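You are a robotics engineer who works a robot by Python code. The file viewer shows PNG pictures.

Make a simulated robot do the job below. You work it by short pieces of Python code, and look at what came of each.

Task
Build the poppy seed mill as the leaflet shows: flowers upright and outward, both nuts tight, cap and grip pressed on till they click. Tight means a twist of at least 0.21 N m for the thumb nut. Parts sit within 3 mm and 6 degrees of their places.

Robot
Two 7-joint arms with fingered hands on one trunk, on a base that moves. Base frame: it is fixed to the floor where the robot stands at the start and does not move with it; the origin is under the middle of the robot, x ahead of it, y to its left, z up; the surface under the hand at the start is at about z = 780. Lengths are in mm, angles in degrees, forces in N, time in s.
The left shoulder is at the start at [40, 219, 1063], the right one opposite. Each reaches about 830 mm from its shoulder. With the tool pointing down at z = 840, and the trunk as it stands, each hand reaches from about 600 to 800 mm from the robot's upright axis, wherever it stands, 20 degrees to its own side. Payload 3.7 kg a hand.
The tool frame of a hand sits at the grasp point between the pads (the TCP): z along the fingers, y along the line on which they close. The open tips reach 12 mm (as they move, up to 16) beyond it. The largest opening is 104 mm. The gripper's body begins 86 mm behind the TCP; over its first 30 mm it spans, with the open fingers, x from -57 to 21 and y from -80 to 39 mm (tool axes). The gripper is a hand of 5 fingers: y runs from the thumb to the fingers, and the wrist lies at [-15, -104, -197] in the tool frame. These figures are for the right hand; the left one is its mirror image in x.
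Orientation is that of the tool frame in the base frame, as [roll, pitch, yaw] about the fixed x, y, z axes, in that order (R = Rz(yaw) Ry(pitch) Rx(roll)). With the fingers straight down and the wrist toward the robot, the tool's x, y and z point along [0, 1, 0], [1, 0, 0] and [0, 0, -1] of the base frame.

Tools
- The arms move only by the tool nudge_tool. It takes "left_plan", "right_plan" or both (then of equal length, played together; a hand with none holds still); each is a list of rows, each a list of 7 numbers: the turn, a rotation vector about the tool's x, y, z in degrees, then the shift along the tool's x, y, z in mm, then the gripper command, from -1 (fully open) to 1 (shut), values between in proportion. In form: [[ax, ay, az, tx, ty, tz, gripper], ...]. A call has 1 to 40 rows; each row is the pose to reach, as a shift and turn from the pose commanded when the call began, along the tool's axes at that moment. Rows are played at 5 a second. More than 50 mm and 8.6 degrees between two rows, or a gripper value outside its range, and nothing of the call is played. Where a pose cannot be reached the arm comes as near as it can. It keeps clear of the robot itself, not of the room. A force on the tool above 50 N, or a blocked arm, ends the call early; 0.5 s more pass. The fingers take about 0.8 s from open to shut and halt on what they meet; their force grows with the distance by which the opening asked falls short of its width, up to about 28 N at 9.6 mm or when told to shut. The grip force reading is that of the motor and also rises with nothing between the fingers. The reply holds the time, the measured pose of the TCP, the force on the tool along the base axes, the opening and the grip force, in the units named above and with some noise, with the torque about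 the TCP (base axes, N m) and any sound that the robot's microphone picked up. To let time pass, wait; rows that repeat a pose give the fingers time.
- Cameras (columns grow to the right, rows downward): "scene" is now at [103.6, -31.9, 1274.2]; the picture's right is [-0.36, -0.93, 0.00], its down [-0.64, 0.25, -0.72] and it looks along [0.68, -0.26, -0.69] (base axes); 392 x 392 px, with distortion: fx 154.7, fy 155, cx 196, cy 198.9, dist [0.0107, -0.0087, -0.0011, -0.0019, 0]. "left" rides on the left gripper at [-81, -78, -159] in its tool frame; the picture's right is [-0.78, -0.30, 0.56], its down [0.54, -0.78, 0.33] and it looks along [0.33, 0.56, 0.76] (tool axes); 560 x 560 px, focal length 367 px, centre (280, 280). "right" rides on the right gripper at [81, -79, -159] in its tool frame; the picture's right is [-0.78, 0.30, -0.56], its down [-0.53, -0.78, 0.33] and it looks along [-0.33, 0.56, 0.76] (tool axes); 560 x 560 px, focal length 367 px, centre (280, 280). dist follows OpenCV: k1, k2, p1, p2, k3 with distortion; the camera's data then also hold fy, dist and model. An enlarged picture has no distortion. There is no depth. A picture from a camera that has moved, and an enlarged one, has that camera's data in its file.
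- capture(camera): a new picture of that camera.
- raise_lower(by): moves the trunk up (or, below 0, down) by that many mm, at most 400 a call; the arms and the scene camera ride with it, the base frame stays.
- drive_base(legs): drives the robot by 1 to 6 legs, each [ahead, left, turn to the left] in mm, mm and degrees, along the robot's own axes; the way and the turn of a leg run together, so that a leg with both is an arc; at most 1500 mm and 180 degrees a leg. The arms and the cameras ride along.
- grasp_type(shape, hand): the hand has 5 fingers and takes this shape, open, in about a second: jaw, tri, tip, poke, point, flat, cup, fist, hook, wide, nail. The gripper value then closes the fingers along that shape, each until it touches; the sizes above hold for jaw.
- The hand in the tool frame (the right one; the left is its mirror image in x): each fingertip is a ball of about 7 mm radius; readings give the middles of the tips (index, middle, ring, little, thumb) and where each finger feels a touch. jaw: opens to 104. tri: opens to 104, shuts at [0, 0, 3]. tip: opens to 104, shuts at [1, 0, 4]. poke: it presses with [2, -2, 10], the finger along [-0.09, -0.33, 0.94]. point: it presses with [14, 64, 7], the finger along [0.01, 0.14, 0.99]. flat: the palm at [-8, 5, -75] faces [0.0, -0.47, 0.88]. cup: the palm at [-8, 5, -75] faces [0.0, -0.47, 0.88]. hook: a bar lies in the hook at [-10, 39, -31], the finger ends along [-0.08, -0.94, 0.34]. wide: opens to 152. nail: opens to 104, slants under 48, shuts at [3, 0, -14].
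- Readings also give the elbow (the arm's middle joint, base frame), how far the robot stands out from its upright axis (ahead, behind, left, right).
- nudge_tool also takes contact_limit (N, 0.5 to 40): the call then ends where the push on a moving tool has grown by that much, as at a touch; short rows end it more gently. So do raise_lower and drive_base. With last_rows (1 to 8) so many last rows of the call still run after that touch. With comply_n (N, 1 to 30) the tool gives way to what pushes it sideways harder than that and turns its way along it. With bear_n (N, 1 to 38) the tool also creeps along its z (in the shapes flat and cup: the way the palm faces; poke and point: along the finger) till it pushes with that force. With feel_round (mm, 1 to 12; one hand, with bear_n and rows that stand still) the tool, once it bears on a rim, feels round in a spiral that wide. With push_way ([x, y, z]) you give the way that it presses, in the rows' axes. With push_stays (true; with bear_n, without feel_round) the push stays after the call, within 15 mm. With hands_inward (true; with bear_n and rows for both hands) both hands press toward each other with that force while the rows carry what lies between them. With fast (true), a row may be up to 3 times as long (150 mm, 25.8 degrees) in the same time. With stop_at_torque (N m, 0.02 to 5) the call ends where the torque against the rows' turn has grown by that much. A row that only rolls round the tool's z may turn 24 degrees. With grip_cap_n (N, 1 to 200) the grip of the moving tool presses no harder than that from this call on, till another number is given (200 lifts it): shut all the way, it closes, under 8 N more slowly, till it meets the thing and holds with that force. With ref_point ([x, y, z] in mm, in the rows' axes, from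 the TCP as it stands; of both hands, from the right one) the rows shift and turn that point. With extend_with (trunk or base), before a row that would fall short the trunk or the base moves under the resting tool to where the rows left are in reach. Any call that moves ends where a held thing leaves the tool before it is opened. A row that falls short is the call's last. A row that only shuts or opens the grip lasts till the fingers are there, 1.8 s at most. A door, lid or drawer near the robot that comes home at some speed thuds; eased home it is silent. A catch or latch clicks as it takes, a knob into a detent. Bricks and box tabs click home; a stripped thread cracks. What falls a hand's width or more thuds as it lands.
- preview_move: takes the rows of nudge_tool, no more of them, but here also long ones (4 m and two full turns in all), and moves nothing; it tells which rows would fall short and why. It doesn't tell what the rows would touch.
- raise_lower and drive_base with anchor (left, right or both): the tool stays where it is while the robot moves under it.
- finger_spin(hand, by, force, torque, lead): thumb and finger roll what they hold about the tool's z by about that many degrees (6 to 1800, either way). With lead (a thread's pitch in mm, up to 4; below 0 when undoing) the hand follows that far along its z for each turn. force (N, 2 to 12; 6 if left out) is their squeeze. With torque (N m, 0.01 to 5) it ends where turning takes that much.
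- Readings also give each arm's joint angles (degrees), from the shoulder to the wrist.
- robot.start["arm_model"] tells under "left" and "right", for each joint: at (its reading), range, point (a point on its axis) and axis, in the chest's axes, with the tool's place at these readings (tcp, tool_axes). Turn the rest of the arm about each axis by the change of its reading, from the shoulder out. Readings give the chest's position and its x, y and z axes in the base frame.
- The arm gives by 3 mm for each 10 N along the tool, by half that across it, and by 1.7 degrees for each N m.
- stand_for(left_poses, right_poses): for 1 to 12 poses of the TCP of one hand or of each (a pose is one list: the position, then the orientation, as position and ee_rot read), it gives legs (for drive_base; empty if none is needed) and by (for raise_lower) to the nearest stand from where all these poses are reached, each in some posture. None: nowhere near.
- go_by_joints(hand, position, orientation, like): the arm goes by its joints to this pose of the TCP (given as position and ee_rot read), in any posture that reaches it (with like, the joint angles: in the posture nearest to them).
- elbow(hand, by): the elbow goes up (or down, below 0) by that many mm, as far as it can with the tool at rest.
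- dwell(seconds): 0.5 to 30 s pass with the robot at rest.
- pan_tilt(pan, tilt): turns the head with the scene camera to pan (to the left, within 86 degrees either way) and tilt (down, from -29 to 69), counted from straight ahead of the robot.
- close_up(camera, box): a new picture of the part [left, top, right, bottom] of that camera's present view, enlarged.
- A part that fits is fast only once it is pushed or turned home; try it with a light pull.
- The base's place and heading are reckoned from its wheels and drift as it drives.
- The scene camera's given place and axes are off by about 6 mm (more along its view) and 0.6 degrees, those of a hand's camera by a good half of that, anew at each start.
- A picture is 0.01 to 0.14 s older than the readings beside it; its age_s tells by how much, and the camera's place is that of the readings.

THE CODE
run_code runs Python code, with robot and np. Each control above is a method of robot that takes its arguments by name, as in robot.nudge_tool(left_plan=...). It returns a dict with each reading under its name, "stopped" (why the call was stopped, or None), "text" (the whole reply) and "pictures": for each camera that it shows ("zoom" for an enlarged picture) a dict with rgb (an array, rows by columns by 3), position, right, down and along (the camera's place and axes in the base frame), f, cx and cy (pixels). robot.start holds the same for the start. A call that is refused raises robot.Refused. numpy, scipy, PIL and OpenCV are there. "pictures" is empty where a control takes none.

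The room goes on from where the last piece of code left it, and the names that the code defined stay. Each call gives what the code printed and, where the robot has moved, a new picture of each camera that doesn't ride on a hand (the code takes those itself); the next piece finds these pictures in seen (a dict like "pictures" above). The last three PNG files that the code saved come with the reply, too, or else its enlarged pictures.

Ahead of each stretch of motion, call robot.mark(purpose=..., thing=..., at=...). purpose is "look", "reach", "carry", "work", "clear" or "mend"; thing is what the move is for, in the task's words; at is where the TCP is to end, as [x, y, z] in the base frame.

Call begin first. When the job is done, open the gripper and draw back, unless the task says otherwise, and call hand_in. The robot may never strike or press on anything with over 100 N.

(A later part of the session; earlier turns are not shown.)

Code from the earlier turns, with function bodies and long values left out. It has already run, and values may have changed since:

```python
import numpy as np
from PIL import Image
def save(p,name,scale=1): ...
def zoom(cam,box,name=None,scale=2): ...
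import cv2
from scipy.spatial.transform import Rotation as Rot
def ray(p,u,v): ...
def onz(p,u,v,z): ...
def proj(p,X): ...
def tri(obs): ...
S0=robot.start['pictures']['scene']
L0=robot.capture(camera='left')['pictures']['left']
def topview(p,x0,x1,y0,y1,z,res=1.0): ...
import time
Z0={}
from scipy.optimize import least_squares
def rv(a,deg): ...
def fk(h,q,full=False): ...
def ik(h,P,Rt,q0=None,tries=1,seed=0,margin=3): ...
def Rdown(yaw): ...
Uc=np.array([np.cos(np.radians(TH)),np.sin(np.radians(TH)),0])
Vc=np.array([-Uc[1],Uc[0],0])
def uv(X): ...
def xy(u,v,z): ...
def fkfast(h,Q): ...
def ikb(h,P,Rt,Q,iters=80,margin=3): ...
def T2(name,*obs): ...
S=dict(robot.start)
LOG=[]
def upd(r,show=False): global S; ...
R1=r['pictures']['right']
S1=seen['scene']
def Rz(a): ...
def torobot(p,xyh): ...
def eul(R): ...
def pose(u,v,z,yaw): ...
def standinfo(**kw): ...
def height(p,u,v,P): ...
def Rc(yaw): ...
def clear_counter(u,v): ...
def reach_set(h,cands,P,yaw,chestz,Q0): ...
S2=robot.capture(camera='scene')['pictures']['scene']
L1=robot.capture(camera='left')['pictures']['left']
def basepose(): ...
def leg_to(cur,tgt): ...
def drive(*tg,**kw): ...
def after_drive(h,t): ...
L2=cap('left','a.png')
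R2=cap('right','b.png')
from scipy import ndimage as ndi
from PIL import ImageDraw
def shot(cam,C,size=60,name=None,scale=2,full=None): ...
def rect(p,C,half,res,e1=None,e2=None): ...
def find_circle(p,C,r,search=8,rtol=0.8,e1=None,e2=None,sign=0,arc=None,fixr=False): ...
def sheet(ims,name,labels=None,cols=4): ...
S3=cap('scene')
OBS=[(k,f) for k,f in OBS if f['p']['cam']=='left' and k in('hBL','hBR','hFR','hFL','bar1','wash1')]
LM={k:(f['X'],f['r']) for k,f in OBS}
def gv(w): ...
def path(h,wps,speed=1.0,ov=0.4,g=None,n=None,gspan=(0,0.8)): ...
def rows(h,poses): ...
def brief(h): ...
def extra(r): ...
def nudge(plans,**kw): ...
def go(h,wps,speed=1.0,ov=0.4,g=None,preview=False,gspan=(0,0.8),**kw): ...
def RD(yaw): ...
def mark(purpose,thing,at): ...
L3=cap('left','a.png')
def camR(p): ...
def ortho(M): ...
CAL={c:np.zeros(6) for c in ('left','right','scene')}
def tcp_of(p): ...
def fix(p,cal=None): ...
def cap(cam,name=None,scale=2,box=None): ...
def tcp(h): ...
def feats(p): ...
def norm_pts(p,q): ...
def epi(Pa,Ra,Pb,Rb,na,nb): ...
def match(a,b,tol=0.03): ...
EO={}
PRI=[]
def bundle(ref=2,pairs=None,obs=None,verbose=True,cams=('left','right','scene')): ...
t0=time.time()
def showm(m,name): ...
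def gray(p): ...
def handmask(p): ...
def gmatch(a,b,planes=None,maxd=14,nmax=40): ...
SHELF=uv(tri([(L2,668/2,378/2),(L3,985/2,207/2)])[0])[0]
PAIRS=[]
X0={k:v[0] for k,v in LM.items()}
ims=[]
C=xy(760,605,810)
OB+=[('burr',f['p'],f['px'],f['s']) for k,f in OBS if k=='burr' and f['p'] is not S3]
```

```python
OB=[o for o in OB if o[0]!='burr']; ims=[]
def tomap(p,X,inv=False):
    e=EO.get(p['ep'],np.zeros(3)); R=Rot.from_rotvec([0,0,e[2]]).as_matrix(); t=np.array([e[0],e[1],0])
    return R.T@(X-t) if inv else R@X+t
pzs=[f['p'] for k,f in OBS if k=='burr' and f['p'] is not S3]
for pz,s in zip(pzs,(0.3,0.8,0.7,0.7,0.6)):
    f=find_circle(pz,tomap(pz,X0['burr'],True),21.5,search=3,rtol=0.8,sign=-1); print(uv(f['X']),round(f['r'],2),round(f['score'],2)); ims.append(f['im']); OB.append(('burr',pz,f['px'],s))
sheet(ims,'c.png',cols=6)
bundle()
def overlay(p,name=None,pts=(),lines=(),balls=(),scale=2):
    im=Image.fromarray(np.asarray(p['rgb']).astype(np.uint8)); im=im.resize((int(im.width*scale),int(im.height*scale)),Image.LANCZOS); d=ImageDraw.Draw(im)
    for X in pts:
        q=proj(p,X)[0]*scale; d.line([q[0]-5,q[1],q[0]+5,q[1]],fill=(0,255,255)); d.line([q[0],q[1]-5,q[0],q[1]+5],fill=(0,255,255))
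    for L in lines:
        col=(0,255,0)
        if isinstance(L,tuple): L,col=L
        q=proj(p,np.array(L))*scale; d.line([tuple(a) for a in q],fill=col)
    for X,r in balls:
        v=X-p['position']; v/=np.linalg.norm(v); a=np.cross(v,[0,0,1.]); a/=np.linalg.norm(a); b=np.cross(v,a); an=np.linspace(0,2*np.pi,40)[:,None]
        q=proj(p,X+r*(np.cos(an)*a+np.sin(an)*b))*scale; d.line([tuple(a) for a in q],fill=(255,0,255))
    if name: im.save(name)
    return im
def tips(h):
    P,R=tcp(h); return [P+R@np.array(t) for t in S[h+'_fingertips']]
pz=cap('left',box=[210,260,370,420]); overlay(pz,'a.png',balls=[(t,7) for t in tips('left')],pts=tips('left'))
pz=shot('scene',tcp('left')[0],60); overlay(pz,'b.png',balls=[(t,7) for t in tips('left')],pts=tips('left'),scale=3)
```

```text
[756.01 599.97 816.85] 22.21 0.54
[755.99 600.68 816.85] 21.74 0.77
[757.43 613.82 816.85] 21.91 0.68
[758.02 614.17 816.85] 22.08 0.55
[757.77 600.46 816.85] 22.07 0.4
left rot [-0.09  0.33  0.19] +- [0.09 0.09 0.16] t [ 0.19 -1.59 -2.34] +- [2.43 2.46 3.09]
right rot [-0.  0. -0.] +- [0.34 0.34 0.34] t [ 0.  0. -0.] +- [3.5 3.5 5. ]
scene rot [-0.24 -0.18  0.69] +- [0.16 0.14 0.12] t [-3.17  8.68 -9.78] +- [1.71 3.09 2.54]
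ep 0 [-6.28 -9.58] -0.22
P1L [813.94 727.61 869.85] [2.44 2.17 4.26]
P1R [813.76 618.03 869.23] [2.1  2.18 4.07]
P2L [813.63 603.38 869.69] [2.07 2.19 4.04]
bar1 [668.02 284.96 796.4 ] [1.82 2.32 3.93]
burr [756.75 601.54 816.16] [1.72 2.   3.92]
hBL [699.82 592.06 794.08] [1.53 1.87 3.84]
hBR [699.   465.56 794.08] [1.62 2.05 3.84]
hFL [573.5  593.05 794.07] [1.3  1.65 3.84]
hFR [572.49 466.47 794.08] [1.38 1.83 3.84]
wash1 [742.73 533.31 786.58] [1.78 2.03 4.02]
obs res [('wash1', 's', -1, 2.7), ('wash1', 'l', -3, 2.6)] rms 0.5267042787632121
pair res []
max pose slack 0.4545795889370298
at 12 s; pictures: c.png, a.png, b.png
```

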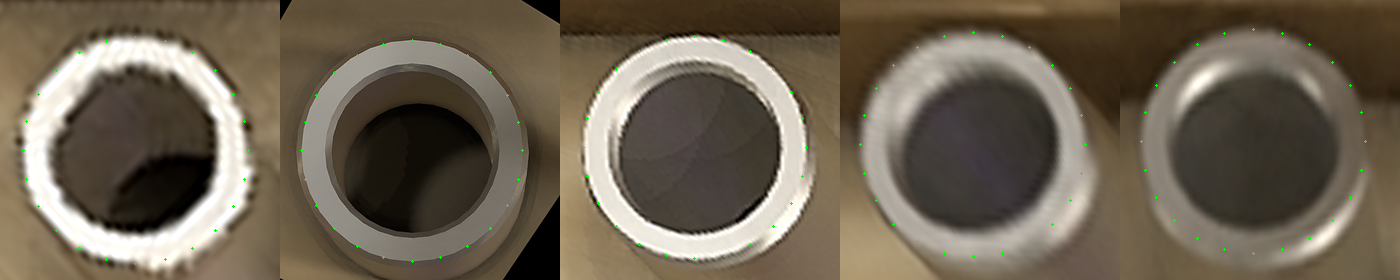

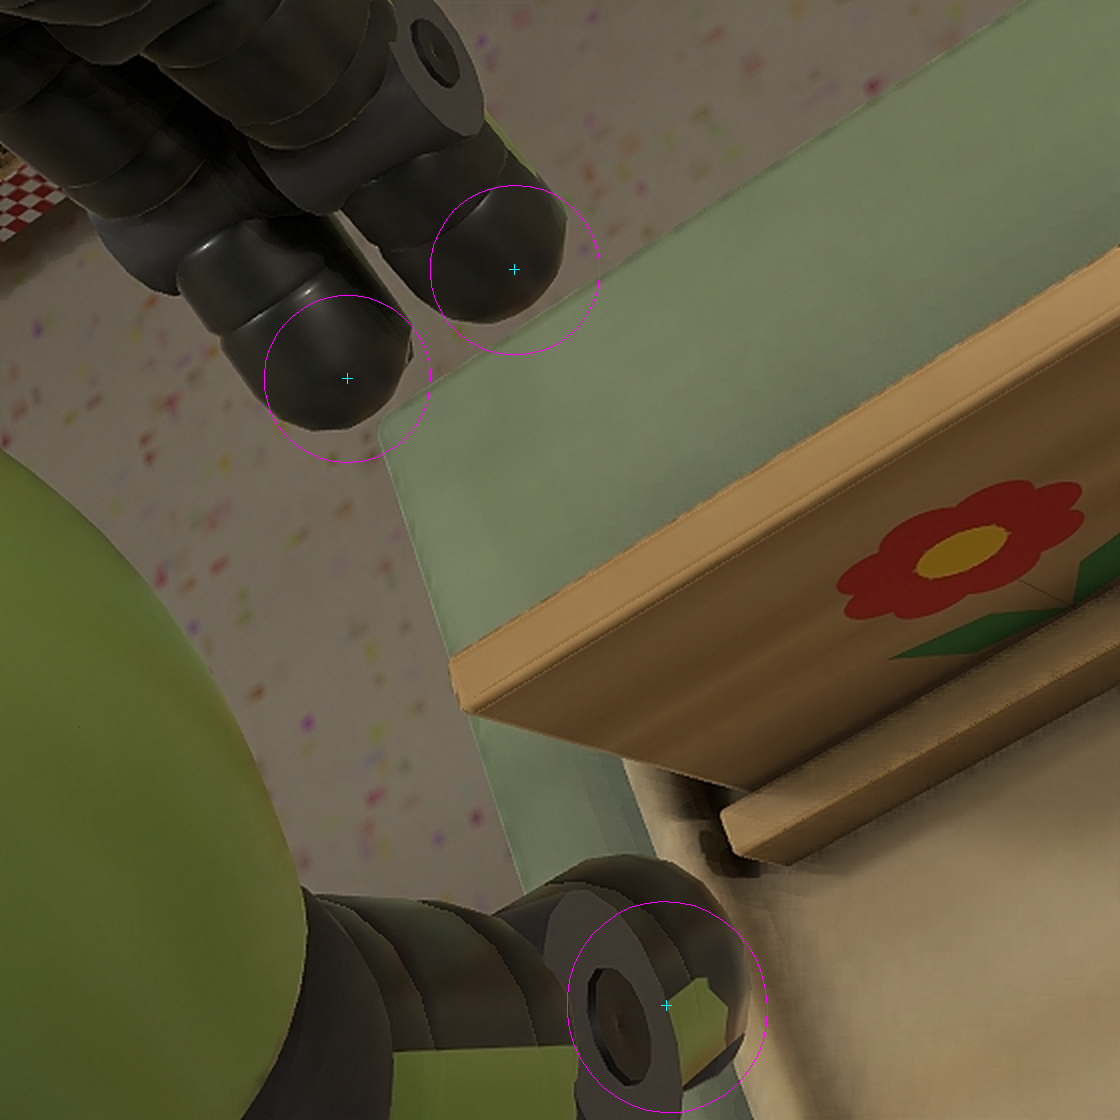

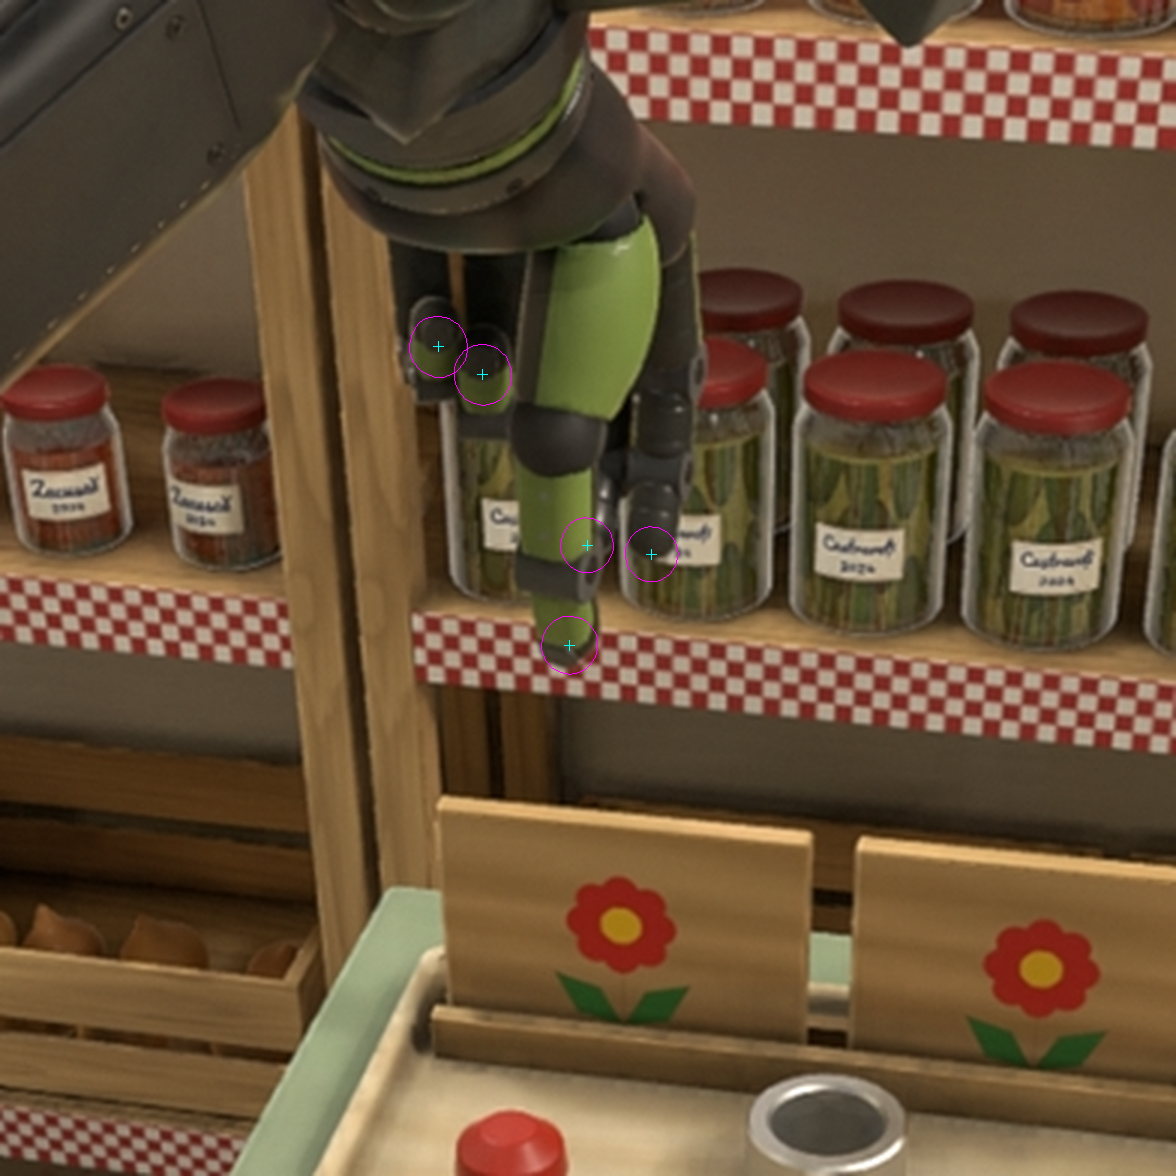

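```python
pzl=cap('left',box=[210,260,370,420]); tp=tips('left')
OB=[o for o in OB if not(o[0]=='wash1' and o[1]['cam']=='scene')]
OB+=[('ti',pzl,np.array([487,243])/2,2),('tm',pzl,np.array([330,348])/2,2),('ti',pz,np.array([651,535])/3,1),('tt',pz,np.array([566,636])/3,1)]
X0.update(ti=tp[0],tm=tp[1],tt=tp[4]); TP1=dict(ti=tp[0].copy(),tm=tp[1].copy(),tt=tp[4].copy())
PRI.append(lambda L,C:np.concatenate([(L[k]-TP1[k])/0.9 for k in TP1]) if 'ti' in L else [0])
bundle()
c=(X0['P1L']+X0['P1R'])/2+3*Uc; print(uv(c))
mark('reach','flower panel',c+[0,0,-11])
go('left',[(c+[0,0,27],RD(0))])
L4=cap('left','a.png')
```

```text
left rot [-0.04  0.33  0.15] +- [0.07 0.08 0.1 ] t [ 1.92  0.67 -0.4 ] +- [0.72 0.71 1.19]
right rot [ 0. -0. -0.] +- [0.34 0.34 0.34] t [-0. -0. -0.] +- [3.5 3.5 5. ]
scene rot [-0.41 -0.24  0.71] +- [0.15 0.11 0.06] t [-2.59  9.12 -7.4 ] +- [1.46 1.99 0.94]
ep 0 [-5.69 -9.4 ] -0.18
P1L [812.68 727.57 867.4 ] [1.48 0.87 1.87]
P1R [812.59 618.3  866.68] [1.23 0.64 1.6 ]
P2L [812.47 603.68 867.13] [1.22 0.65 1.56]
bar1 [667.31 285.55 793.8 ] [1.29 0.98 1.5 ]
burr [755.76 601.81 813.56] [0.99 0.55 1.28]
hBL [698.95 592.34 791.52] [0.93 0.54 1.29]
hBR [698.18 465.98 791.51] [1.08 0.65 1.3 ]
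hFL [572.79 593.27 791.51] [0.81 0.57 1.29]
hFR [571.81 466.88 791.53] [0.92 0.67 1.3 ]
ti [803.28 660.76 961.12] [0.73 0.6  0.73]
tm [803.   677.43 961.64] [0.74 0.63 0.79]
tt [743.15 669.53 962.45] [0.86 0.69 0.75]
wash1 [740.06 532.83 787.55] [1.24 0.61 1.75]
obs res [] rms 0.27347598219118574
pair res []
max pose slack 0.289925023496393
[815.63 672.94 867.04]
left t=13.8 uvz=[817.7  674.   891.72] yaw=0.1 zaxis=[ -0.1   0.1 -57.3] F=[-1.17 -0.02 -0.4 ] M=[-0.019, -0.007, 0.01] w=42.8 gf=0.1 stop=None
  | left joints allow a turn about the tool's z of: [50.0, -60.0]
at 14 s; pictures: scene, a.png
```

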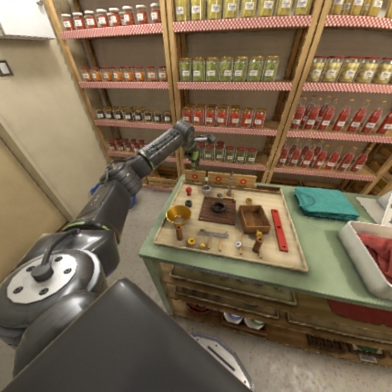

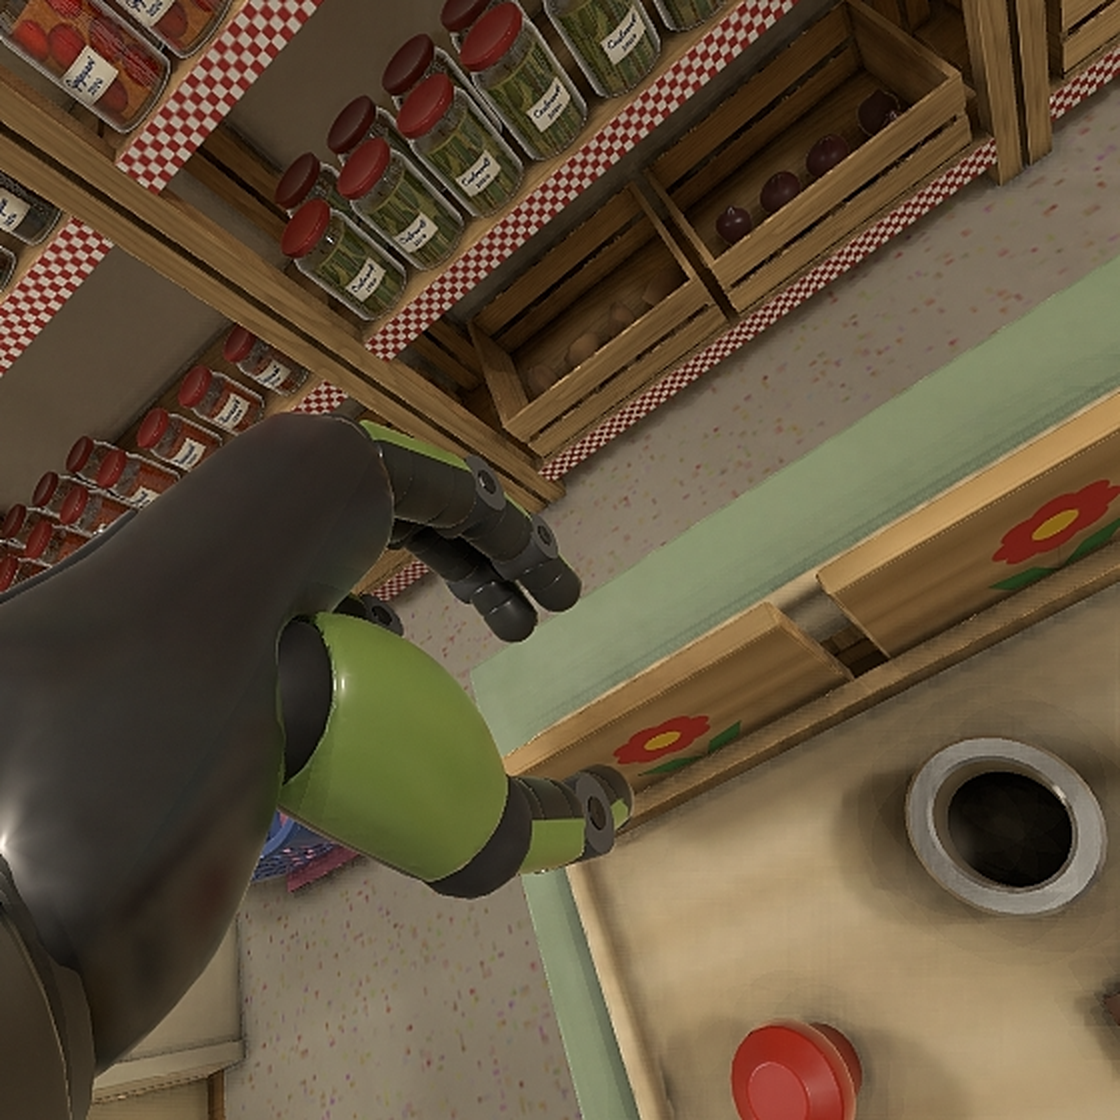

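```python
print(uv(tcp('left')[0]))
Zu=np.array([0,0,1.])
ims=[]
for k,C in (('fl1',xy(812.6,673,833)),('fl2',xy(812.5,549,833))):
    X0[k]=C
    for pz,s in ((shot('left',C,50,full=L4),0.8),(pzl if k=='fl1' else L3,0.6 if k=='fl1' else 0.3),(shot('scene',C,60),0.5),(Z0['l1'],0.6)):
        f=find_circle(pz,tomap(pz,C,True),6.5,search=6,rtol=1,e1=-Vc,e2=-Zu,sign=-1); print(k,uv(f['X']),round(f['r'],2),round(f['score'],2)); ims.append(f['im']); OB.append((k,pz,f['px'],s))
pz=shot('left',X0['burr'],60,full=L4); f=find_circle(pz,X0['burr'],21.8,search=3,rtol=0.6,sign=-1); ims.append(f['im']); print(uv(f['X']),f['r']); OB.append(('burr',pz,f['px'],1.0))
sheet(ims,'a.png',cols=5)
pz=shot('left',X0['P1R'],30,full=L4); Z0['p1c']=pz; overlay(pz,'b.png',pts=[X0['P1R'],X0['P2L'],X0['P1R']+6*Uc,X0['P2L']+6*Uc])
```

```text
[817.7  674.   891.72]
fl1 [812.6  674.41 833.92] 6.1 0.84
fl1 [812.6  673.92 831.05] 6.16 0.84
fl1 [812.6  673.46 833.84] 6.24 0.76
fl1 [812.31 687.69 833.34] 6.15 0.79
fl2 [812.5  549.19 833.52] 6.12 0.83
fl2 [812.5  551.88 839.36] 6.01 0.77
fl2 [812.5  548.91 833.87] 6.23 0.76
fl2 [812.61 563.01 833.35] 6.15 0.74
[756.43 602.71 813.56] 21.863585221116878
at 14 s; pictures: a.png, b.png
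```

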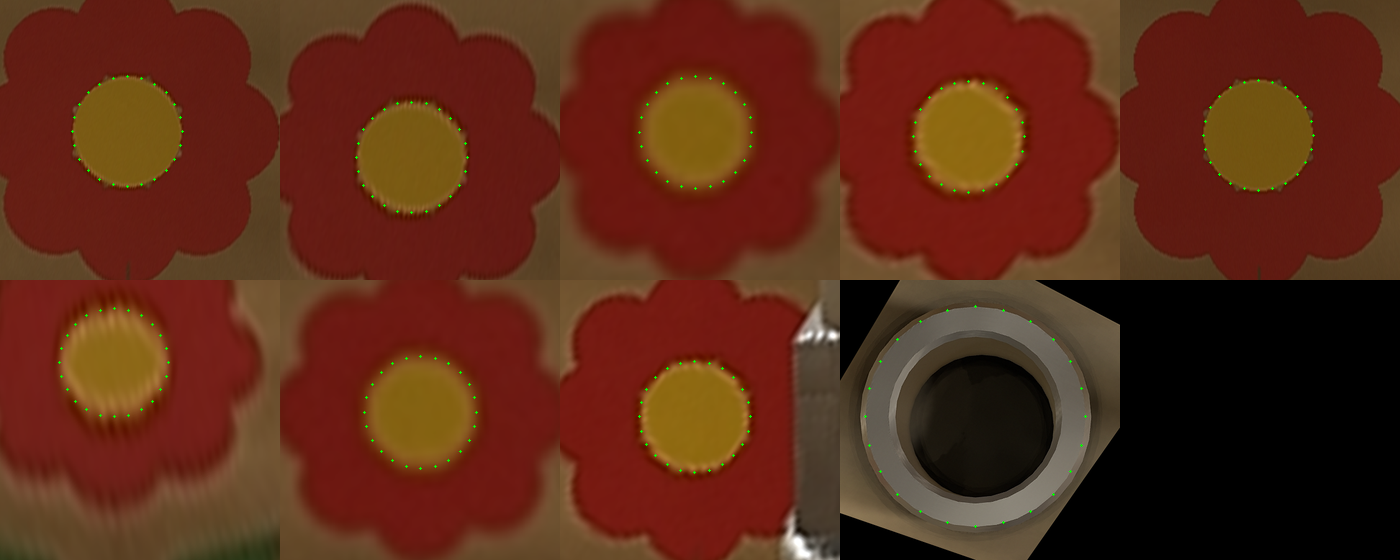

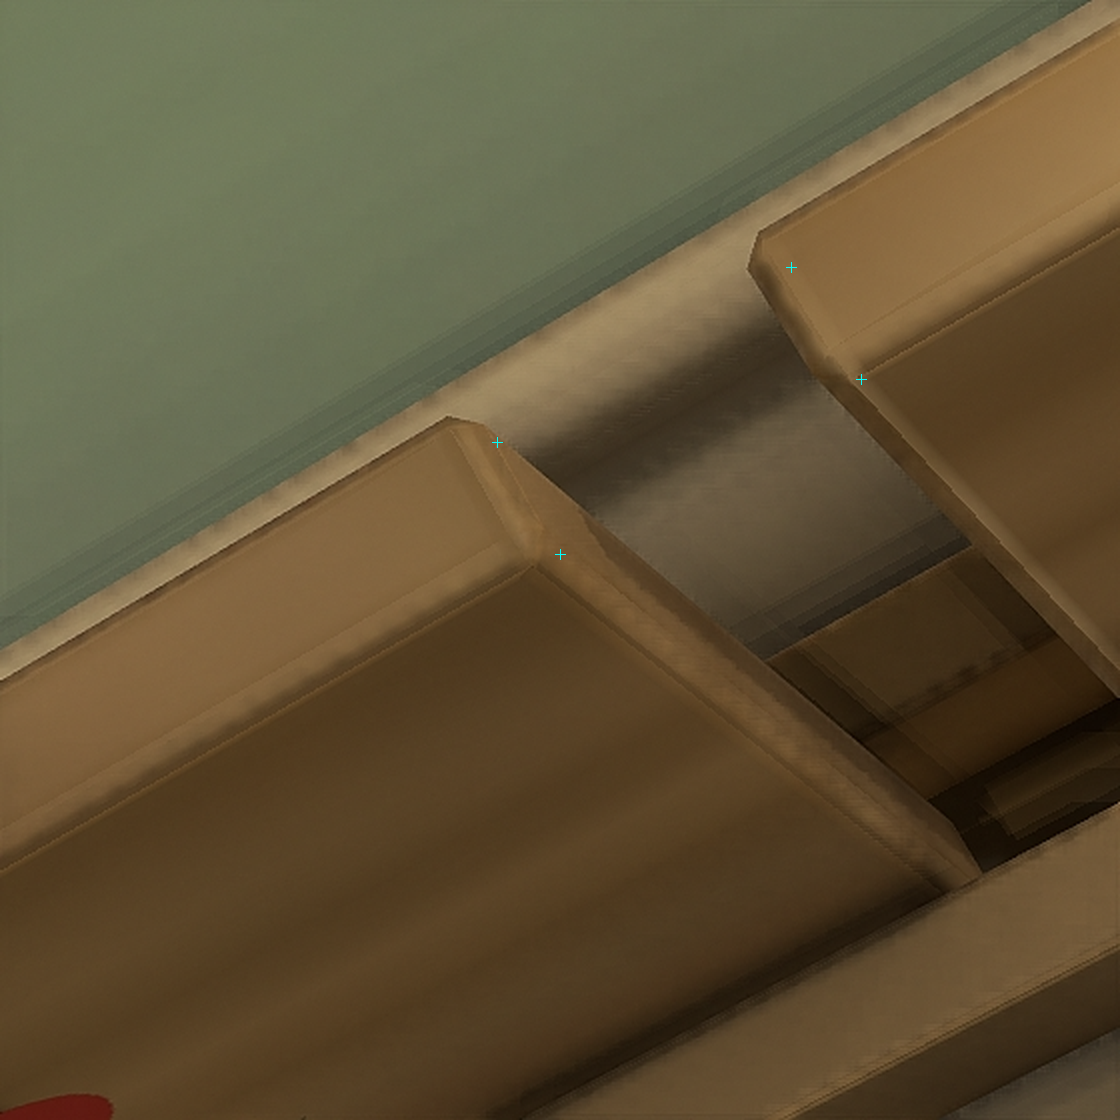

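```python
q=cap('left'); print(uv(tcp_of(q)[0]),uv(tcp_of(L4)[0]),uv(S['left_position']),q['age_s'],L4['age_s'],L3['age_s'])
def shift(a,b,box):
    l,t,r,bb=box; ga=cv2.cvtColor(a['rgb'],cv2.COLOR_RGB2GRAY)[t:bb,l:r].astype(np.float32); gb=cv2.cvtColor(b['rgb'],cv2.COLOR_RGB2GRAY)[t:bb,l:r].astype(np.float32)
    return cv2.phaseCorrelate(ga,gb,cv2.createHanningWindow(ga.shape[::-1],cv2.CV_32F))
print(shift(q,L4,(420,340,560,480)))
print(uv(tcp_of(L3)[0]),uv(tcp_of(pzl)[0]),uv(tcp_of(Z0['p1a'])[0]))
for pz in (L3,pzl,Z0['p1a']):
    f=find_circle(pz,xy(812.6,673,833),6.2,search=8,rtol=.3,e1=-Vc,e2=-Zu,sign=-1); print(uv(f['X']),f['score'])
print(S['left_joint angles'],S['chest position'],LOG[-2]['chest position'])
```

```text
[817.7  674.   891.72] [817.7  674.   891.72] [819.01 674.76 892.6 ] 0.02 0.02 0.033
((-0.000680507676335651, -0.0008448862783865252), 0.9971609458350289)
[773.75 669.56 965.52] [773.75 669.56 965.52] [773.75 669.56 965.52]
[812.6  674.67 838.42] 0.7811116
[812.6  673.92 831.05] 0.8218596
[812.6  673.89 831.03] 0.816348
[78.1, 46.9, -58.3, 57.3, 52.6, -71.8, 29.1] [218.9, 458.5, 1061.9] [218.7, 458.5, 1065.9]
at 14 s; pictures: none, as the robot has not moved
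```

```python
for i in range(3):
    r=upd(robot.dwell(seconds=0.5)); q=cap('left'); pz=shot('left',X0['burr'],60,full=q); f=find_circle(pz,X0['burr'],21.8,search=3,rtol=0.3,sign=-1)
    print(S['t'],uv(S['left_position']),S['left_ee_rot'],uv(tcp_of(q)[0]),eul(tcp_of(q)[1]),shift(q,L4,(420,340,560,480))[0],uv(f['X']),S['chest position'],S['left_wrist_force'])
```

```text
14.3 [818.99 674.54 892.4 ] [-179.9, 0.0, 69.0] [817.68 673.72 891.55] [-179.89   -0.07   68.91] (0.5025146350342737, -0.1605945423424231) [756.41 602.7  813.56] [218.9, 458.6, 1061.8] [-0.1, -0.6, 0.0]
14.8 [818.99 674.54 892.4 ] [-179.9, 0.0, 69.0] [817.61 673.82 891.54] [-179.88   -0.07   68.91] (0.5754568899792503, 0.015469799877934065) [756.39 602.78 813.56] [218.9, 458.6, 1061.8] [-0.1, -0.1, -0.1]
15.3 [818.95 674.63 892.5 ] [-179.9, 0.0, 69.0] [817.61 673.83 891.64] [-179.89   -0.07   68.92] (0.3276449512820676, -0.05902573572875269) [756.37 602.71 813.56] [218.9, 458.6, 1061.8] [1.1, 0.1, -0.2]
at 15 s; pictures: scene, 115_zoom.png, 118_zoom.png, 121_zoom.png
```

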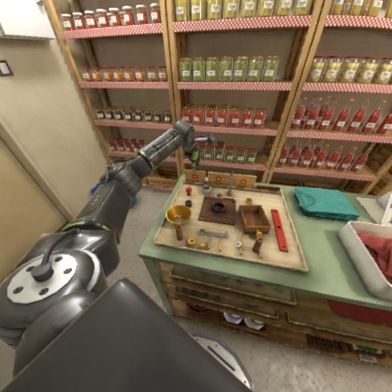

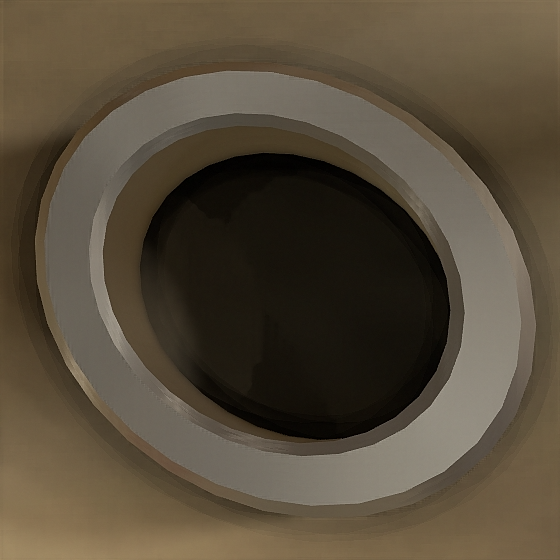

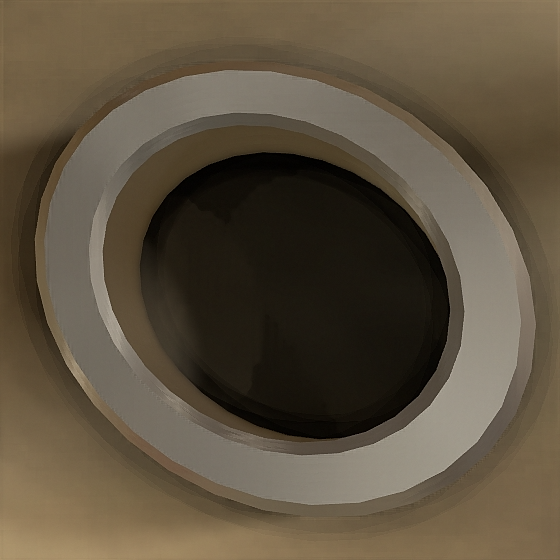

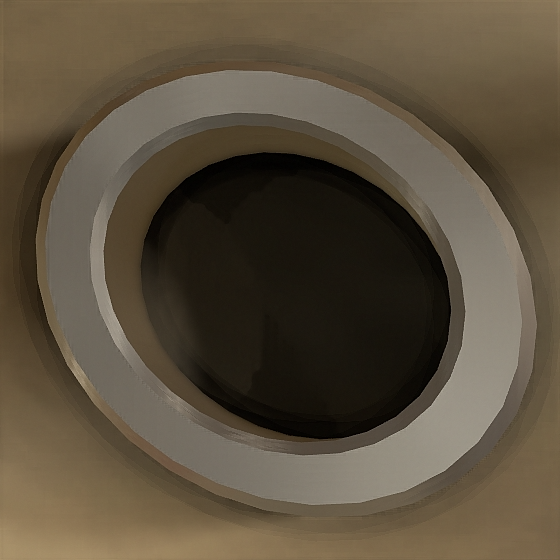

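```python
def upd(r,show=False,wait=0.8):
    S.update({k:v for k,v in r.items() if k!='pictures'}); LOG.append({k:v for k,v in r.items() if k!='pictures'})
    if show: print(r['text'])
    time.sleep(wait)
    return r
OB=[o for o in OB if o[1] is not L3]
OB+=[('P1R',Z0['p1c'],np.array([537,545])/2,3),('P2L',Z0['p1c'],np.array([829,366])/2,3)]
bundle()
```

```text
left rot [-0.02  0.13  0.04] +- [0.05 0.06 0.1 ] t [2.97 0.73 0.23] +- [0.63 0.65 1.17]
right rot [ 0. -0.  0.] +- [0.34 0.34 0.34] t [ 0. -0. -0.] +- [3.5 3.5 5. ]
scene rot [-0.33 -0.37  0.69] +- [0.14 0.11 0.05] t [-1.06 10.14 -7.05] +- [1.38 1.84 0.92]
ep 0 [ -6.07 -11.35] -0.16
P1L [812.95 727.66 867.77] [1.37 0.85 1.74]
P1R [813.34 618.61 866.56] [1.11 0.6  1.5 ]
P2L [813.55 604.15 866.76] [1.09 0.61 1.46]
bar1 [669.35 285.21 792.09] [1.22 0.9  1.41]
burr [756.78 602.25 813.04] [0.91 0.54 1.17]
fl1 [812.17 673.52 834.47] [0.98 0.58 1.25]
fl2 [812.41 549.23 834.12] [1.02 0.61 1.18]
hBL [700.12 592.66 790.48] [0.88 0.53 1.21]
hBR [699.63 466.12 790.47] [1.02 0.62 1.21]
hFL [573.68 593.21 790.48] [0.78 0.55 1.21]
hFR [573.   466.69 790.47] [0.88 0.64 1.21]
ti [803.39 660.78 961.15] [0.71 0.6  0.73]
tm [803.09 677.39 961.68] [0.73 0.63 0.78]
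tt [743.15 669.54 962.45] [0.86 0.68 0.75]
wash1 [741.29 533.14 786.88] [1.19 0.58 1.66]
obs res [('fl1', 'l', 6, 2.2)] rms 0.40319977725928885
pair res []
max pose slack 2.399267943370722
at 15 s; pictures: none, as the robot has not moved
```

```python
def grip(h,g,n=1,**kw):
    r=nudge({h:[[0,0,0,0,0,0,float(g)]]*n},**kw); print('  tips',S[h+'_fingertips']); return r
P=xy(816,673.3,855.5)
mark('reach','flower panel',P)
go('left',[(P,RD(0))],speed=0.6,g=gv(24))
grip('left',1,grip_cap_n=14)
L5=cap('left','a.png')
```

```text
left t=16.3 uvz=[817.26 673.64 855.43] yaw=0.1 zaxis=[ -0.2   0.  -57.3] F=[ 0.7  -0.16 -0.3 ] M=[-0.024, 0.034, -0.01] w=25.2 gf=0.2 stop=None
  | left joints allow a turn about the tool's z of: [50.0, -60.0]
left t=18.0 uvz=[817.41 673.2  855.6 ] yaw=0.0 zaxis=[ -0.1   0.  -57.3] F=[ 1.01 -0.68 -0.6 ] M=[0.02, -0.024, -0.07] w=2.0 gf=13.9 stop=None
  | left_mean force: [0.18, 0.03, 0.08]
  | left_touch: [[-7.4, 1.5, 4.4], [11.2, 2.4, 3.5], -, -, [-0.2, -6.1, 3.6]]
  | right_mean force: [0.02, -0.21, -0.05]
  | left joints allow a turn about the tool's z of: [50.0, -60.0]
  tips [[-8.0, 6.9, 4.4], [9.4, 7.1, 4.4], [25.3, -6.6, -61.3], [36.1, -7.3, -66.7], [-0.3, -11.3, 3.5]]
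at 18 s; pictures: scene, a.png
```

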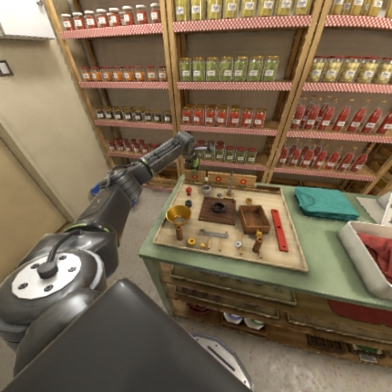

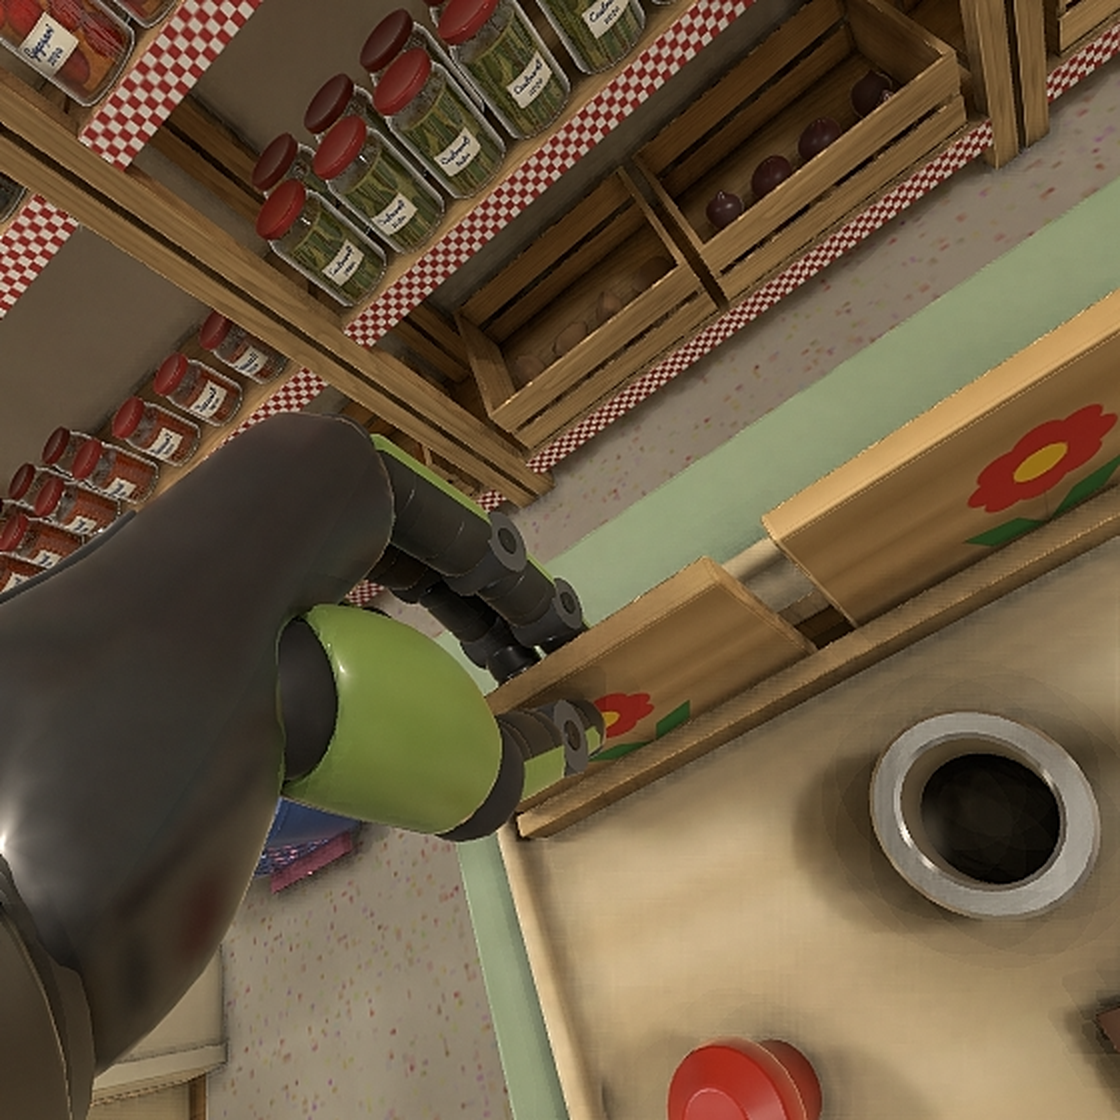

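```python
pz=shot('left',X0['burr'],60,full=L5); f=find_circle(pz,X0['burr'],21.8,search=3,rtol=0.4,sign=-1); print(uv(f['X']),f['score']); OB.append(('burr',pz,f['px'],1.0))
pz=shot('left',X0['fl2'],50,full=L5); f=find_circle(pz,X0['fl2'],6.15,search=4,rtol=.3,e1=-Vc,e2=-Zu,sign=-1); print(uv(f['X']),f['score']); OB.append(('fl2',pz,f['px'],1.0))
def rel(x,y,z):
    b=basepose(); q=Rz(b[2])@np.array([x,y,0]); return xy(b[0]+q[0],b[1]+q[1],z)
def RR(yaw): return RD(yaw+basepose()[2])
P,R=tcp('left'); PICK={'A':(P,R)}
wp=[(P+[0,0,70],R,0.6,0.35),(rel(520,250,1060),RR(-45))]
go('left',wp,preview=True)
mark('carry','flower panel',wp[-1][0])
go('left',wp); print(S['left_joint angles'],S['left_fingertips'])
L6=cap('left','a.png')
nose=cap('scene','b.png',3,[180,310,262,392]); nose_base=list(S['robot x, y, heading'])
```

```text
[758.08 602.73 813.04] 0.47850153
[812.41 550.35 837.89] 0.8122562
17 every row is in reach
left fingertips at the last pose, as now bent (base frame): [[759.0, 272.0, 1058.0], [777.0, 272.0, 1058.0], [791.0, 287.0, 1123.0], [802.0, 287.0, 1129.0], [766.0, 290.0, 1059.0]]
left t=22.2 uvz=[ 615.06  536.44 1062.68] yaw=-67.8 zaxis=[  0.3  -0.3 -57.3] F=[-0.29  0.75 -0.5 ] M=[-0.015, -0.017, -0.03] w=1.0 gf=13.9 stop=None
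  | left_touch: [[-8.4, 3.0, 4.8], [10.0, 1.9, 4.4], -, -, [0.9, -6.1, 2.5]]
  | left joints allow a turn about the tool's z of: [60.0, -160.0]
[89.6, 48.5, -48.5, 85.0, 91.5, -93.9, -7.9] [[-8.0, 6.9, 4.4], [9.4, 7.1, 4.4], [25.0, -4.1, -65.2], [36.7, -6.0, -70.6], [0.9, -11.8, 3.0]]
at 22 s; pictures: scene, a.png, b.png
```

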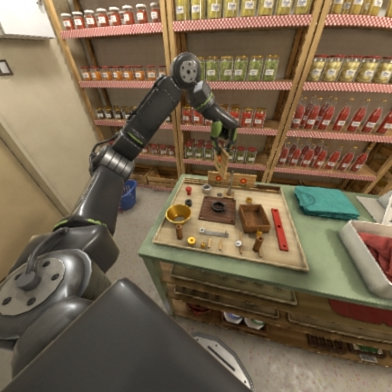

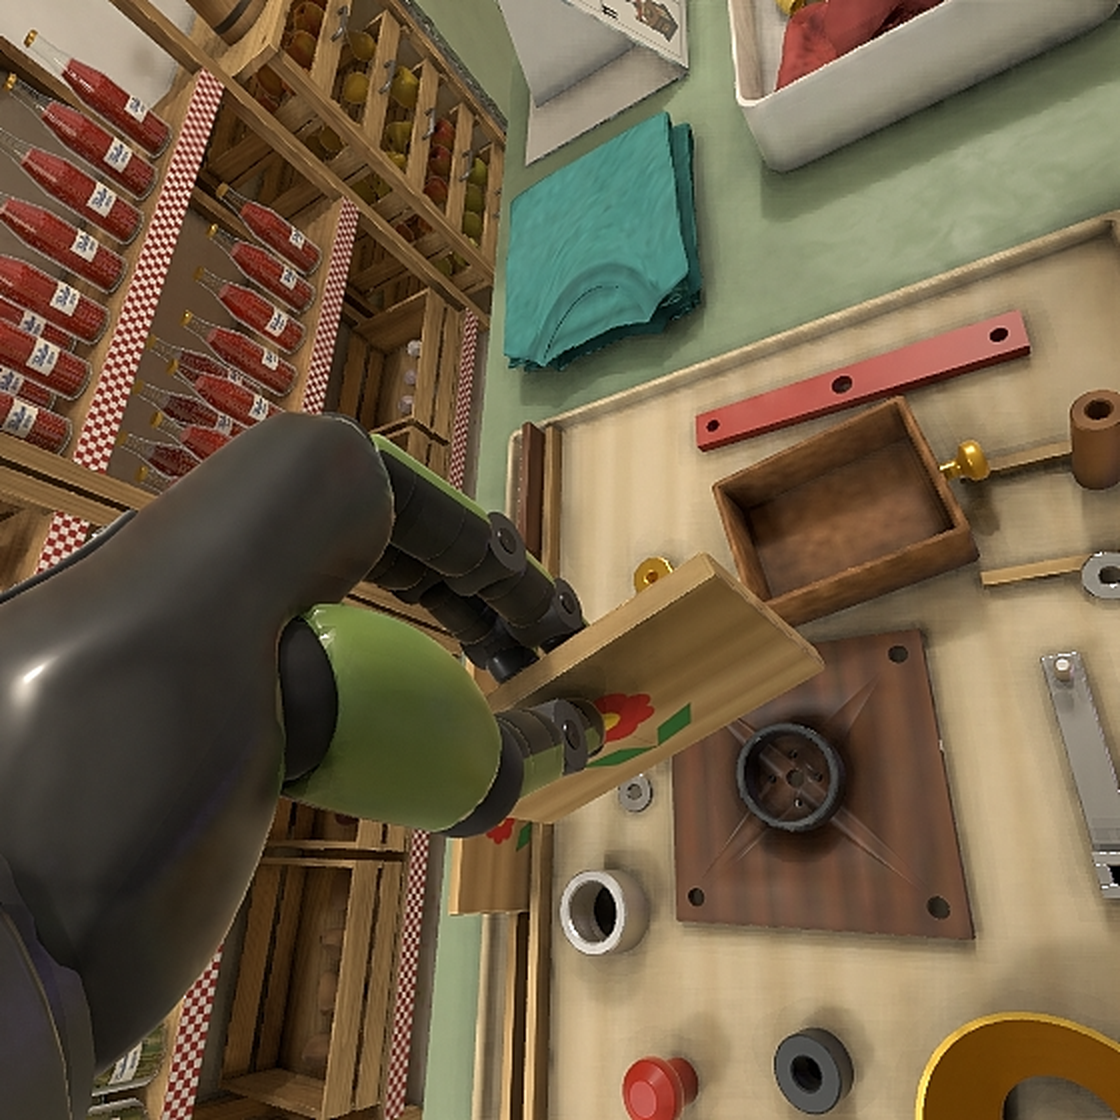

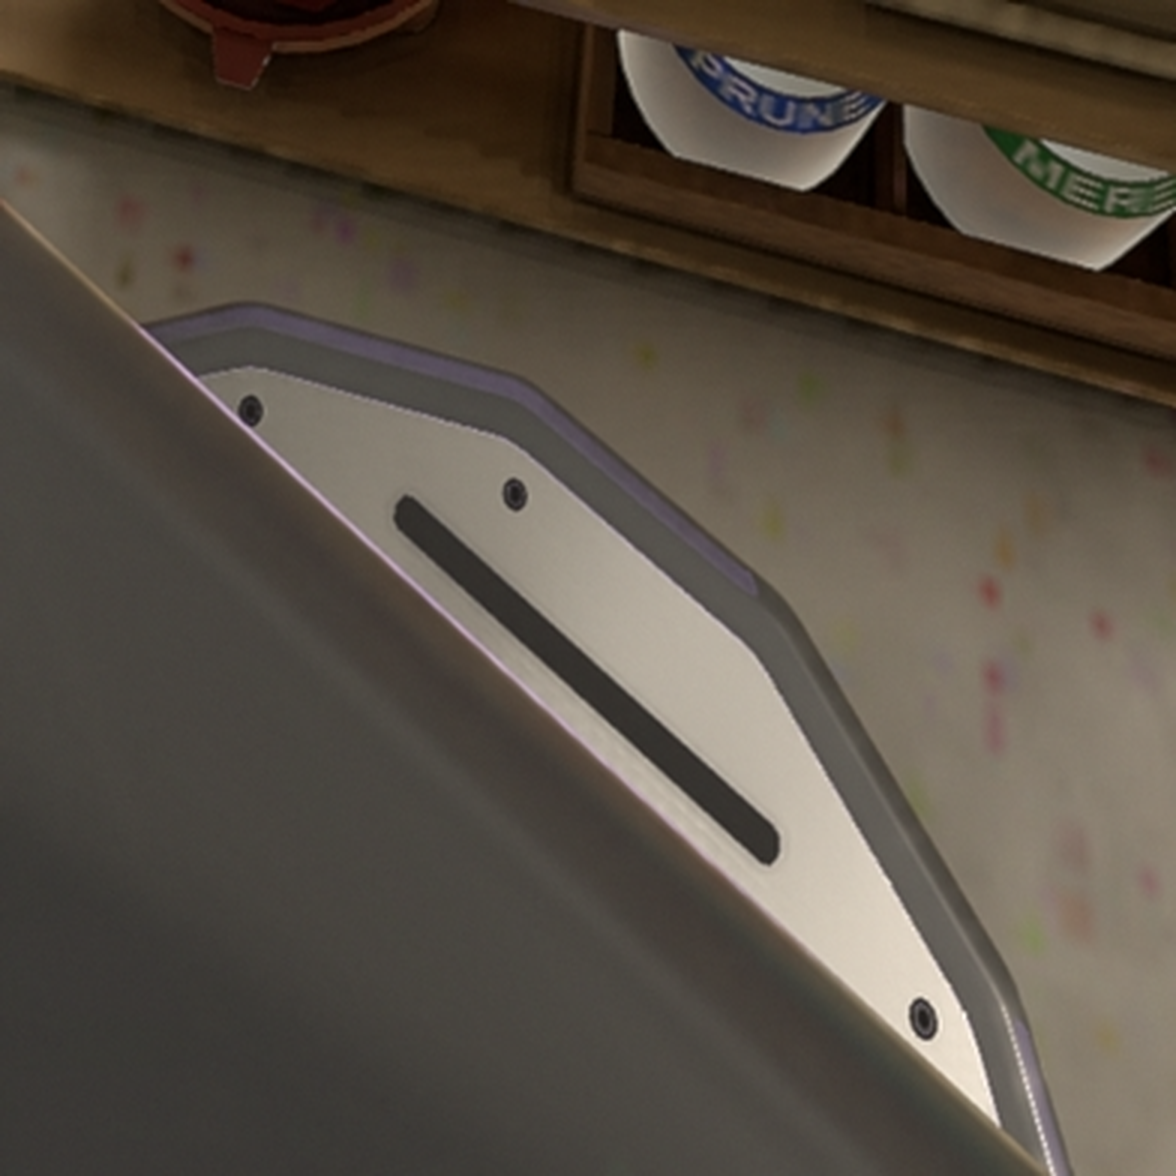

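```python
RAD=dict(hBL=4.65,hBR=4.65,hFL=4.65,hFR=4.65,bar1=4.65,burr=21.8,wash1=11.4)
def look(cam,keys,full=None,search=4,add=True,name=None,minscore=0.6,off=None):
    full=full or cap(cam); ims=[];labs=[];out={}
    for k in keys:
        C=tomap(full,X0[k],True)+(0 if off is None else off); q=proj(full,C)[0]; W=full['rgb'].shape[0]
        if not(8<q[0]<W-8 and 8<q[1]<W-8): continue
        pz=shot(cam,C,2*(RAD[k]+search)+8,full=full)
        if pz is None: continue
        kw=dict(e1=-Vc,e2=-Zu) if k.startswith('fl') else {}
        f=find_circle(pz,C,RAD[k],search=search,rtol=0.3,sign=-1 if (k in('burr','wash1') or k.startswith('fl')) else 1,**kw); ims.append(f['im']); labs.append(k)
        print(k,cam,'d',uv(f['X']-tomap(full,X0[k],True)),round(f['r'],2),round(f['score'],2))
        if f['score']>minscore:
            out[k]=f
            if add: OB.append((k,pz,f['px'],0.8 if cam!='scene' else 0.5))
    if name and ims: sheet(ims,name,labs,6)
    return out
RAD.update(fl2=6.15,fl3=6.15,bar2=5.9,bar3=4.65)
X0['bar2']=onz(L6,842/2,384/2,792); X0['bar3']=onz(L6,999/2,334/2,792); X0['fl3']=X0['fl2']-124.3*Vc
look('left',['hBL','hFL','hFR','bar1','bar2','bar3','burr'],L6,name='a.png',minscore=0.5)
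look('scene',['bar2','bar3','fl3','hBL','hFR'],name='b.png',search=5)
bundle()
```

```text
hBL left d [ 1.32 -1.75  0.  ] 4.93 0.7
hFL left d [ 1.05 -1.67  0.  ] 5.08 0.62
hFR left d [ 1.06 -1.72  0.  ] 5.04 0.71
bar1 left d [ 1.08 -2.36  0.  ] 4.74 0.95
bar2 left d [0.09 0.52 0.  ] 6.58 0.47
bar3 left d [0.26 0.57 0.  ] 4.77 1.0
burr left d [ 1.41 -1.78  0.  ] 21.86 0.76
bar2 scene d [-0.21  2.85  0.  ] 6.22 0.79
bar3 scene d [-0.05  2.47  0.  ] 4.46 0.81
fl3 scene d [-0.   -0.41 -0.36] 6.24 0.7
hBL scene d [-0.03  0.01  0.  ] 4.4 0.73
hFR scene d [ 0.17 -0.07  0.  ] 4.58 0.79
left rot [0.1  0.06 0.08] +- [0.04 0.04 0.07] t [ 4.49  0.93 -2.07] +- [0.53 0.47 0.67]
right rot [-0.  0. -0.] +- [0.34 0.34 0.34] t [-0. -0.  0.] +- [3.5 3.5 5. ]
scene rot [-0.26 -0.24  0.74] +- [0.1  0.09 0.05] t [-1.35 10.51 -8.38] +- [1.13 1.41 0.79]
ep 0 [ -6.6  -10.69] -0.13
P1L [811.69 725.56 869.86] [1.13 0.71 1.59]
P1R [811.95 616.81 868.56] [0.66 0.39 1.31]
P2L [812.15 602.41 868.72] [0.62 0.4  1.27]
bar1 [667.69 283.96 794.22] [0.53 0.49 0.94]
bar2 [ 7274.91 -3180.35 -6361.31] [15.68 13.8  13.23]
bar3 [488.7  284.41 794.27] [0.48 0.66 1.09]
burr [755.82 600.68 814.69] [0.31 0.29 0.89]
fl1 [810.92 671.53 836.66] [0.48 0.35 1.01]
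fl2 [811.13 547.75 836.16] [0.41 0.39 0.92]
fl3 [-2354.85   857.07  2869.35] [4.2  5.35 5.81]
hBL [699.2  591.17 792.05] [0.27 0.26 0.86]
hBR [698.46 464.71 792.05] [0.39 0.33 0.86]
hFL [572.69 591.88 792.04] [0.24 0.25 0.86]
hFR [571.84 465.47 792.03] [0.32 0.31 0.86]
ti [803.11 659.67 961.3 ] [0.65 0.45 0.73]
tm [803.07 676.68 961.27] [0.71 0.5  0.77]
tt [743.51 668.88 962.82] [0.86 0.62 0.74]
wash1 [740.02 531.55 788.93] [0.78 0.32 1.45]
obs res [('ti', 's', 6, 2.1), ('fl1', 'l', 6, 2.2)] rms 0.5512825736714498
pair res []
max pose slack 3.6157037655581536
at 22 s; pictures: a.png, b.png
```

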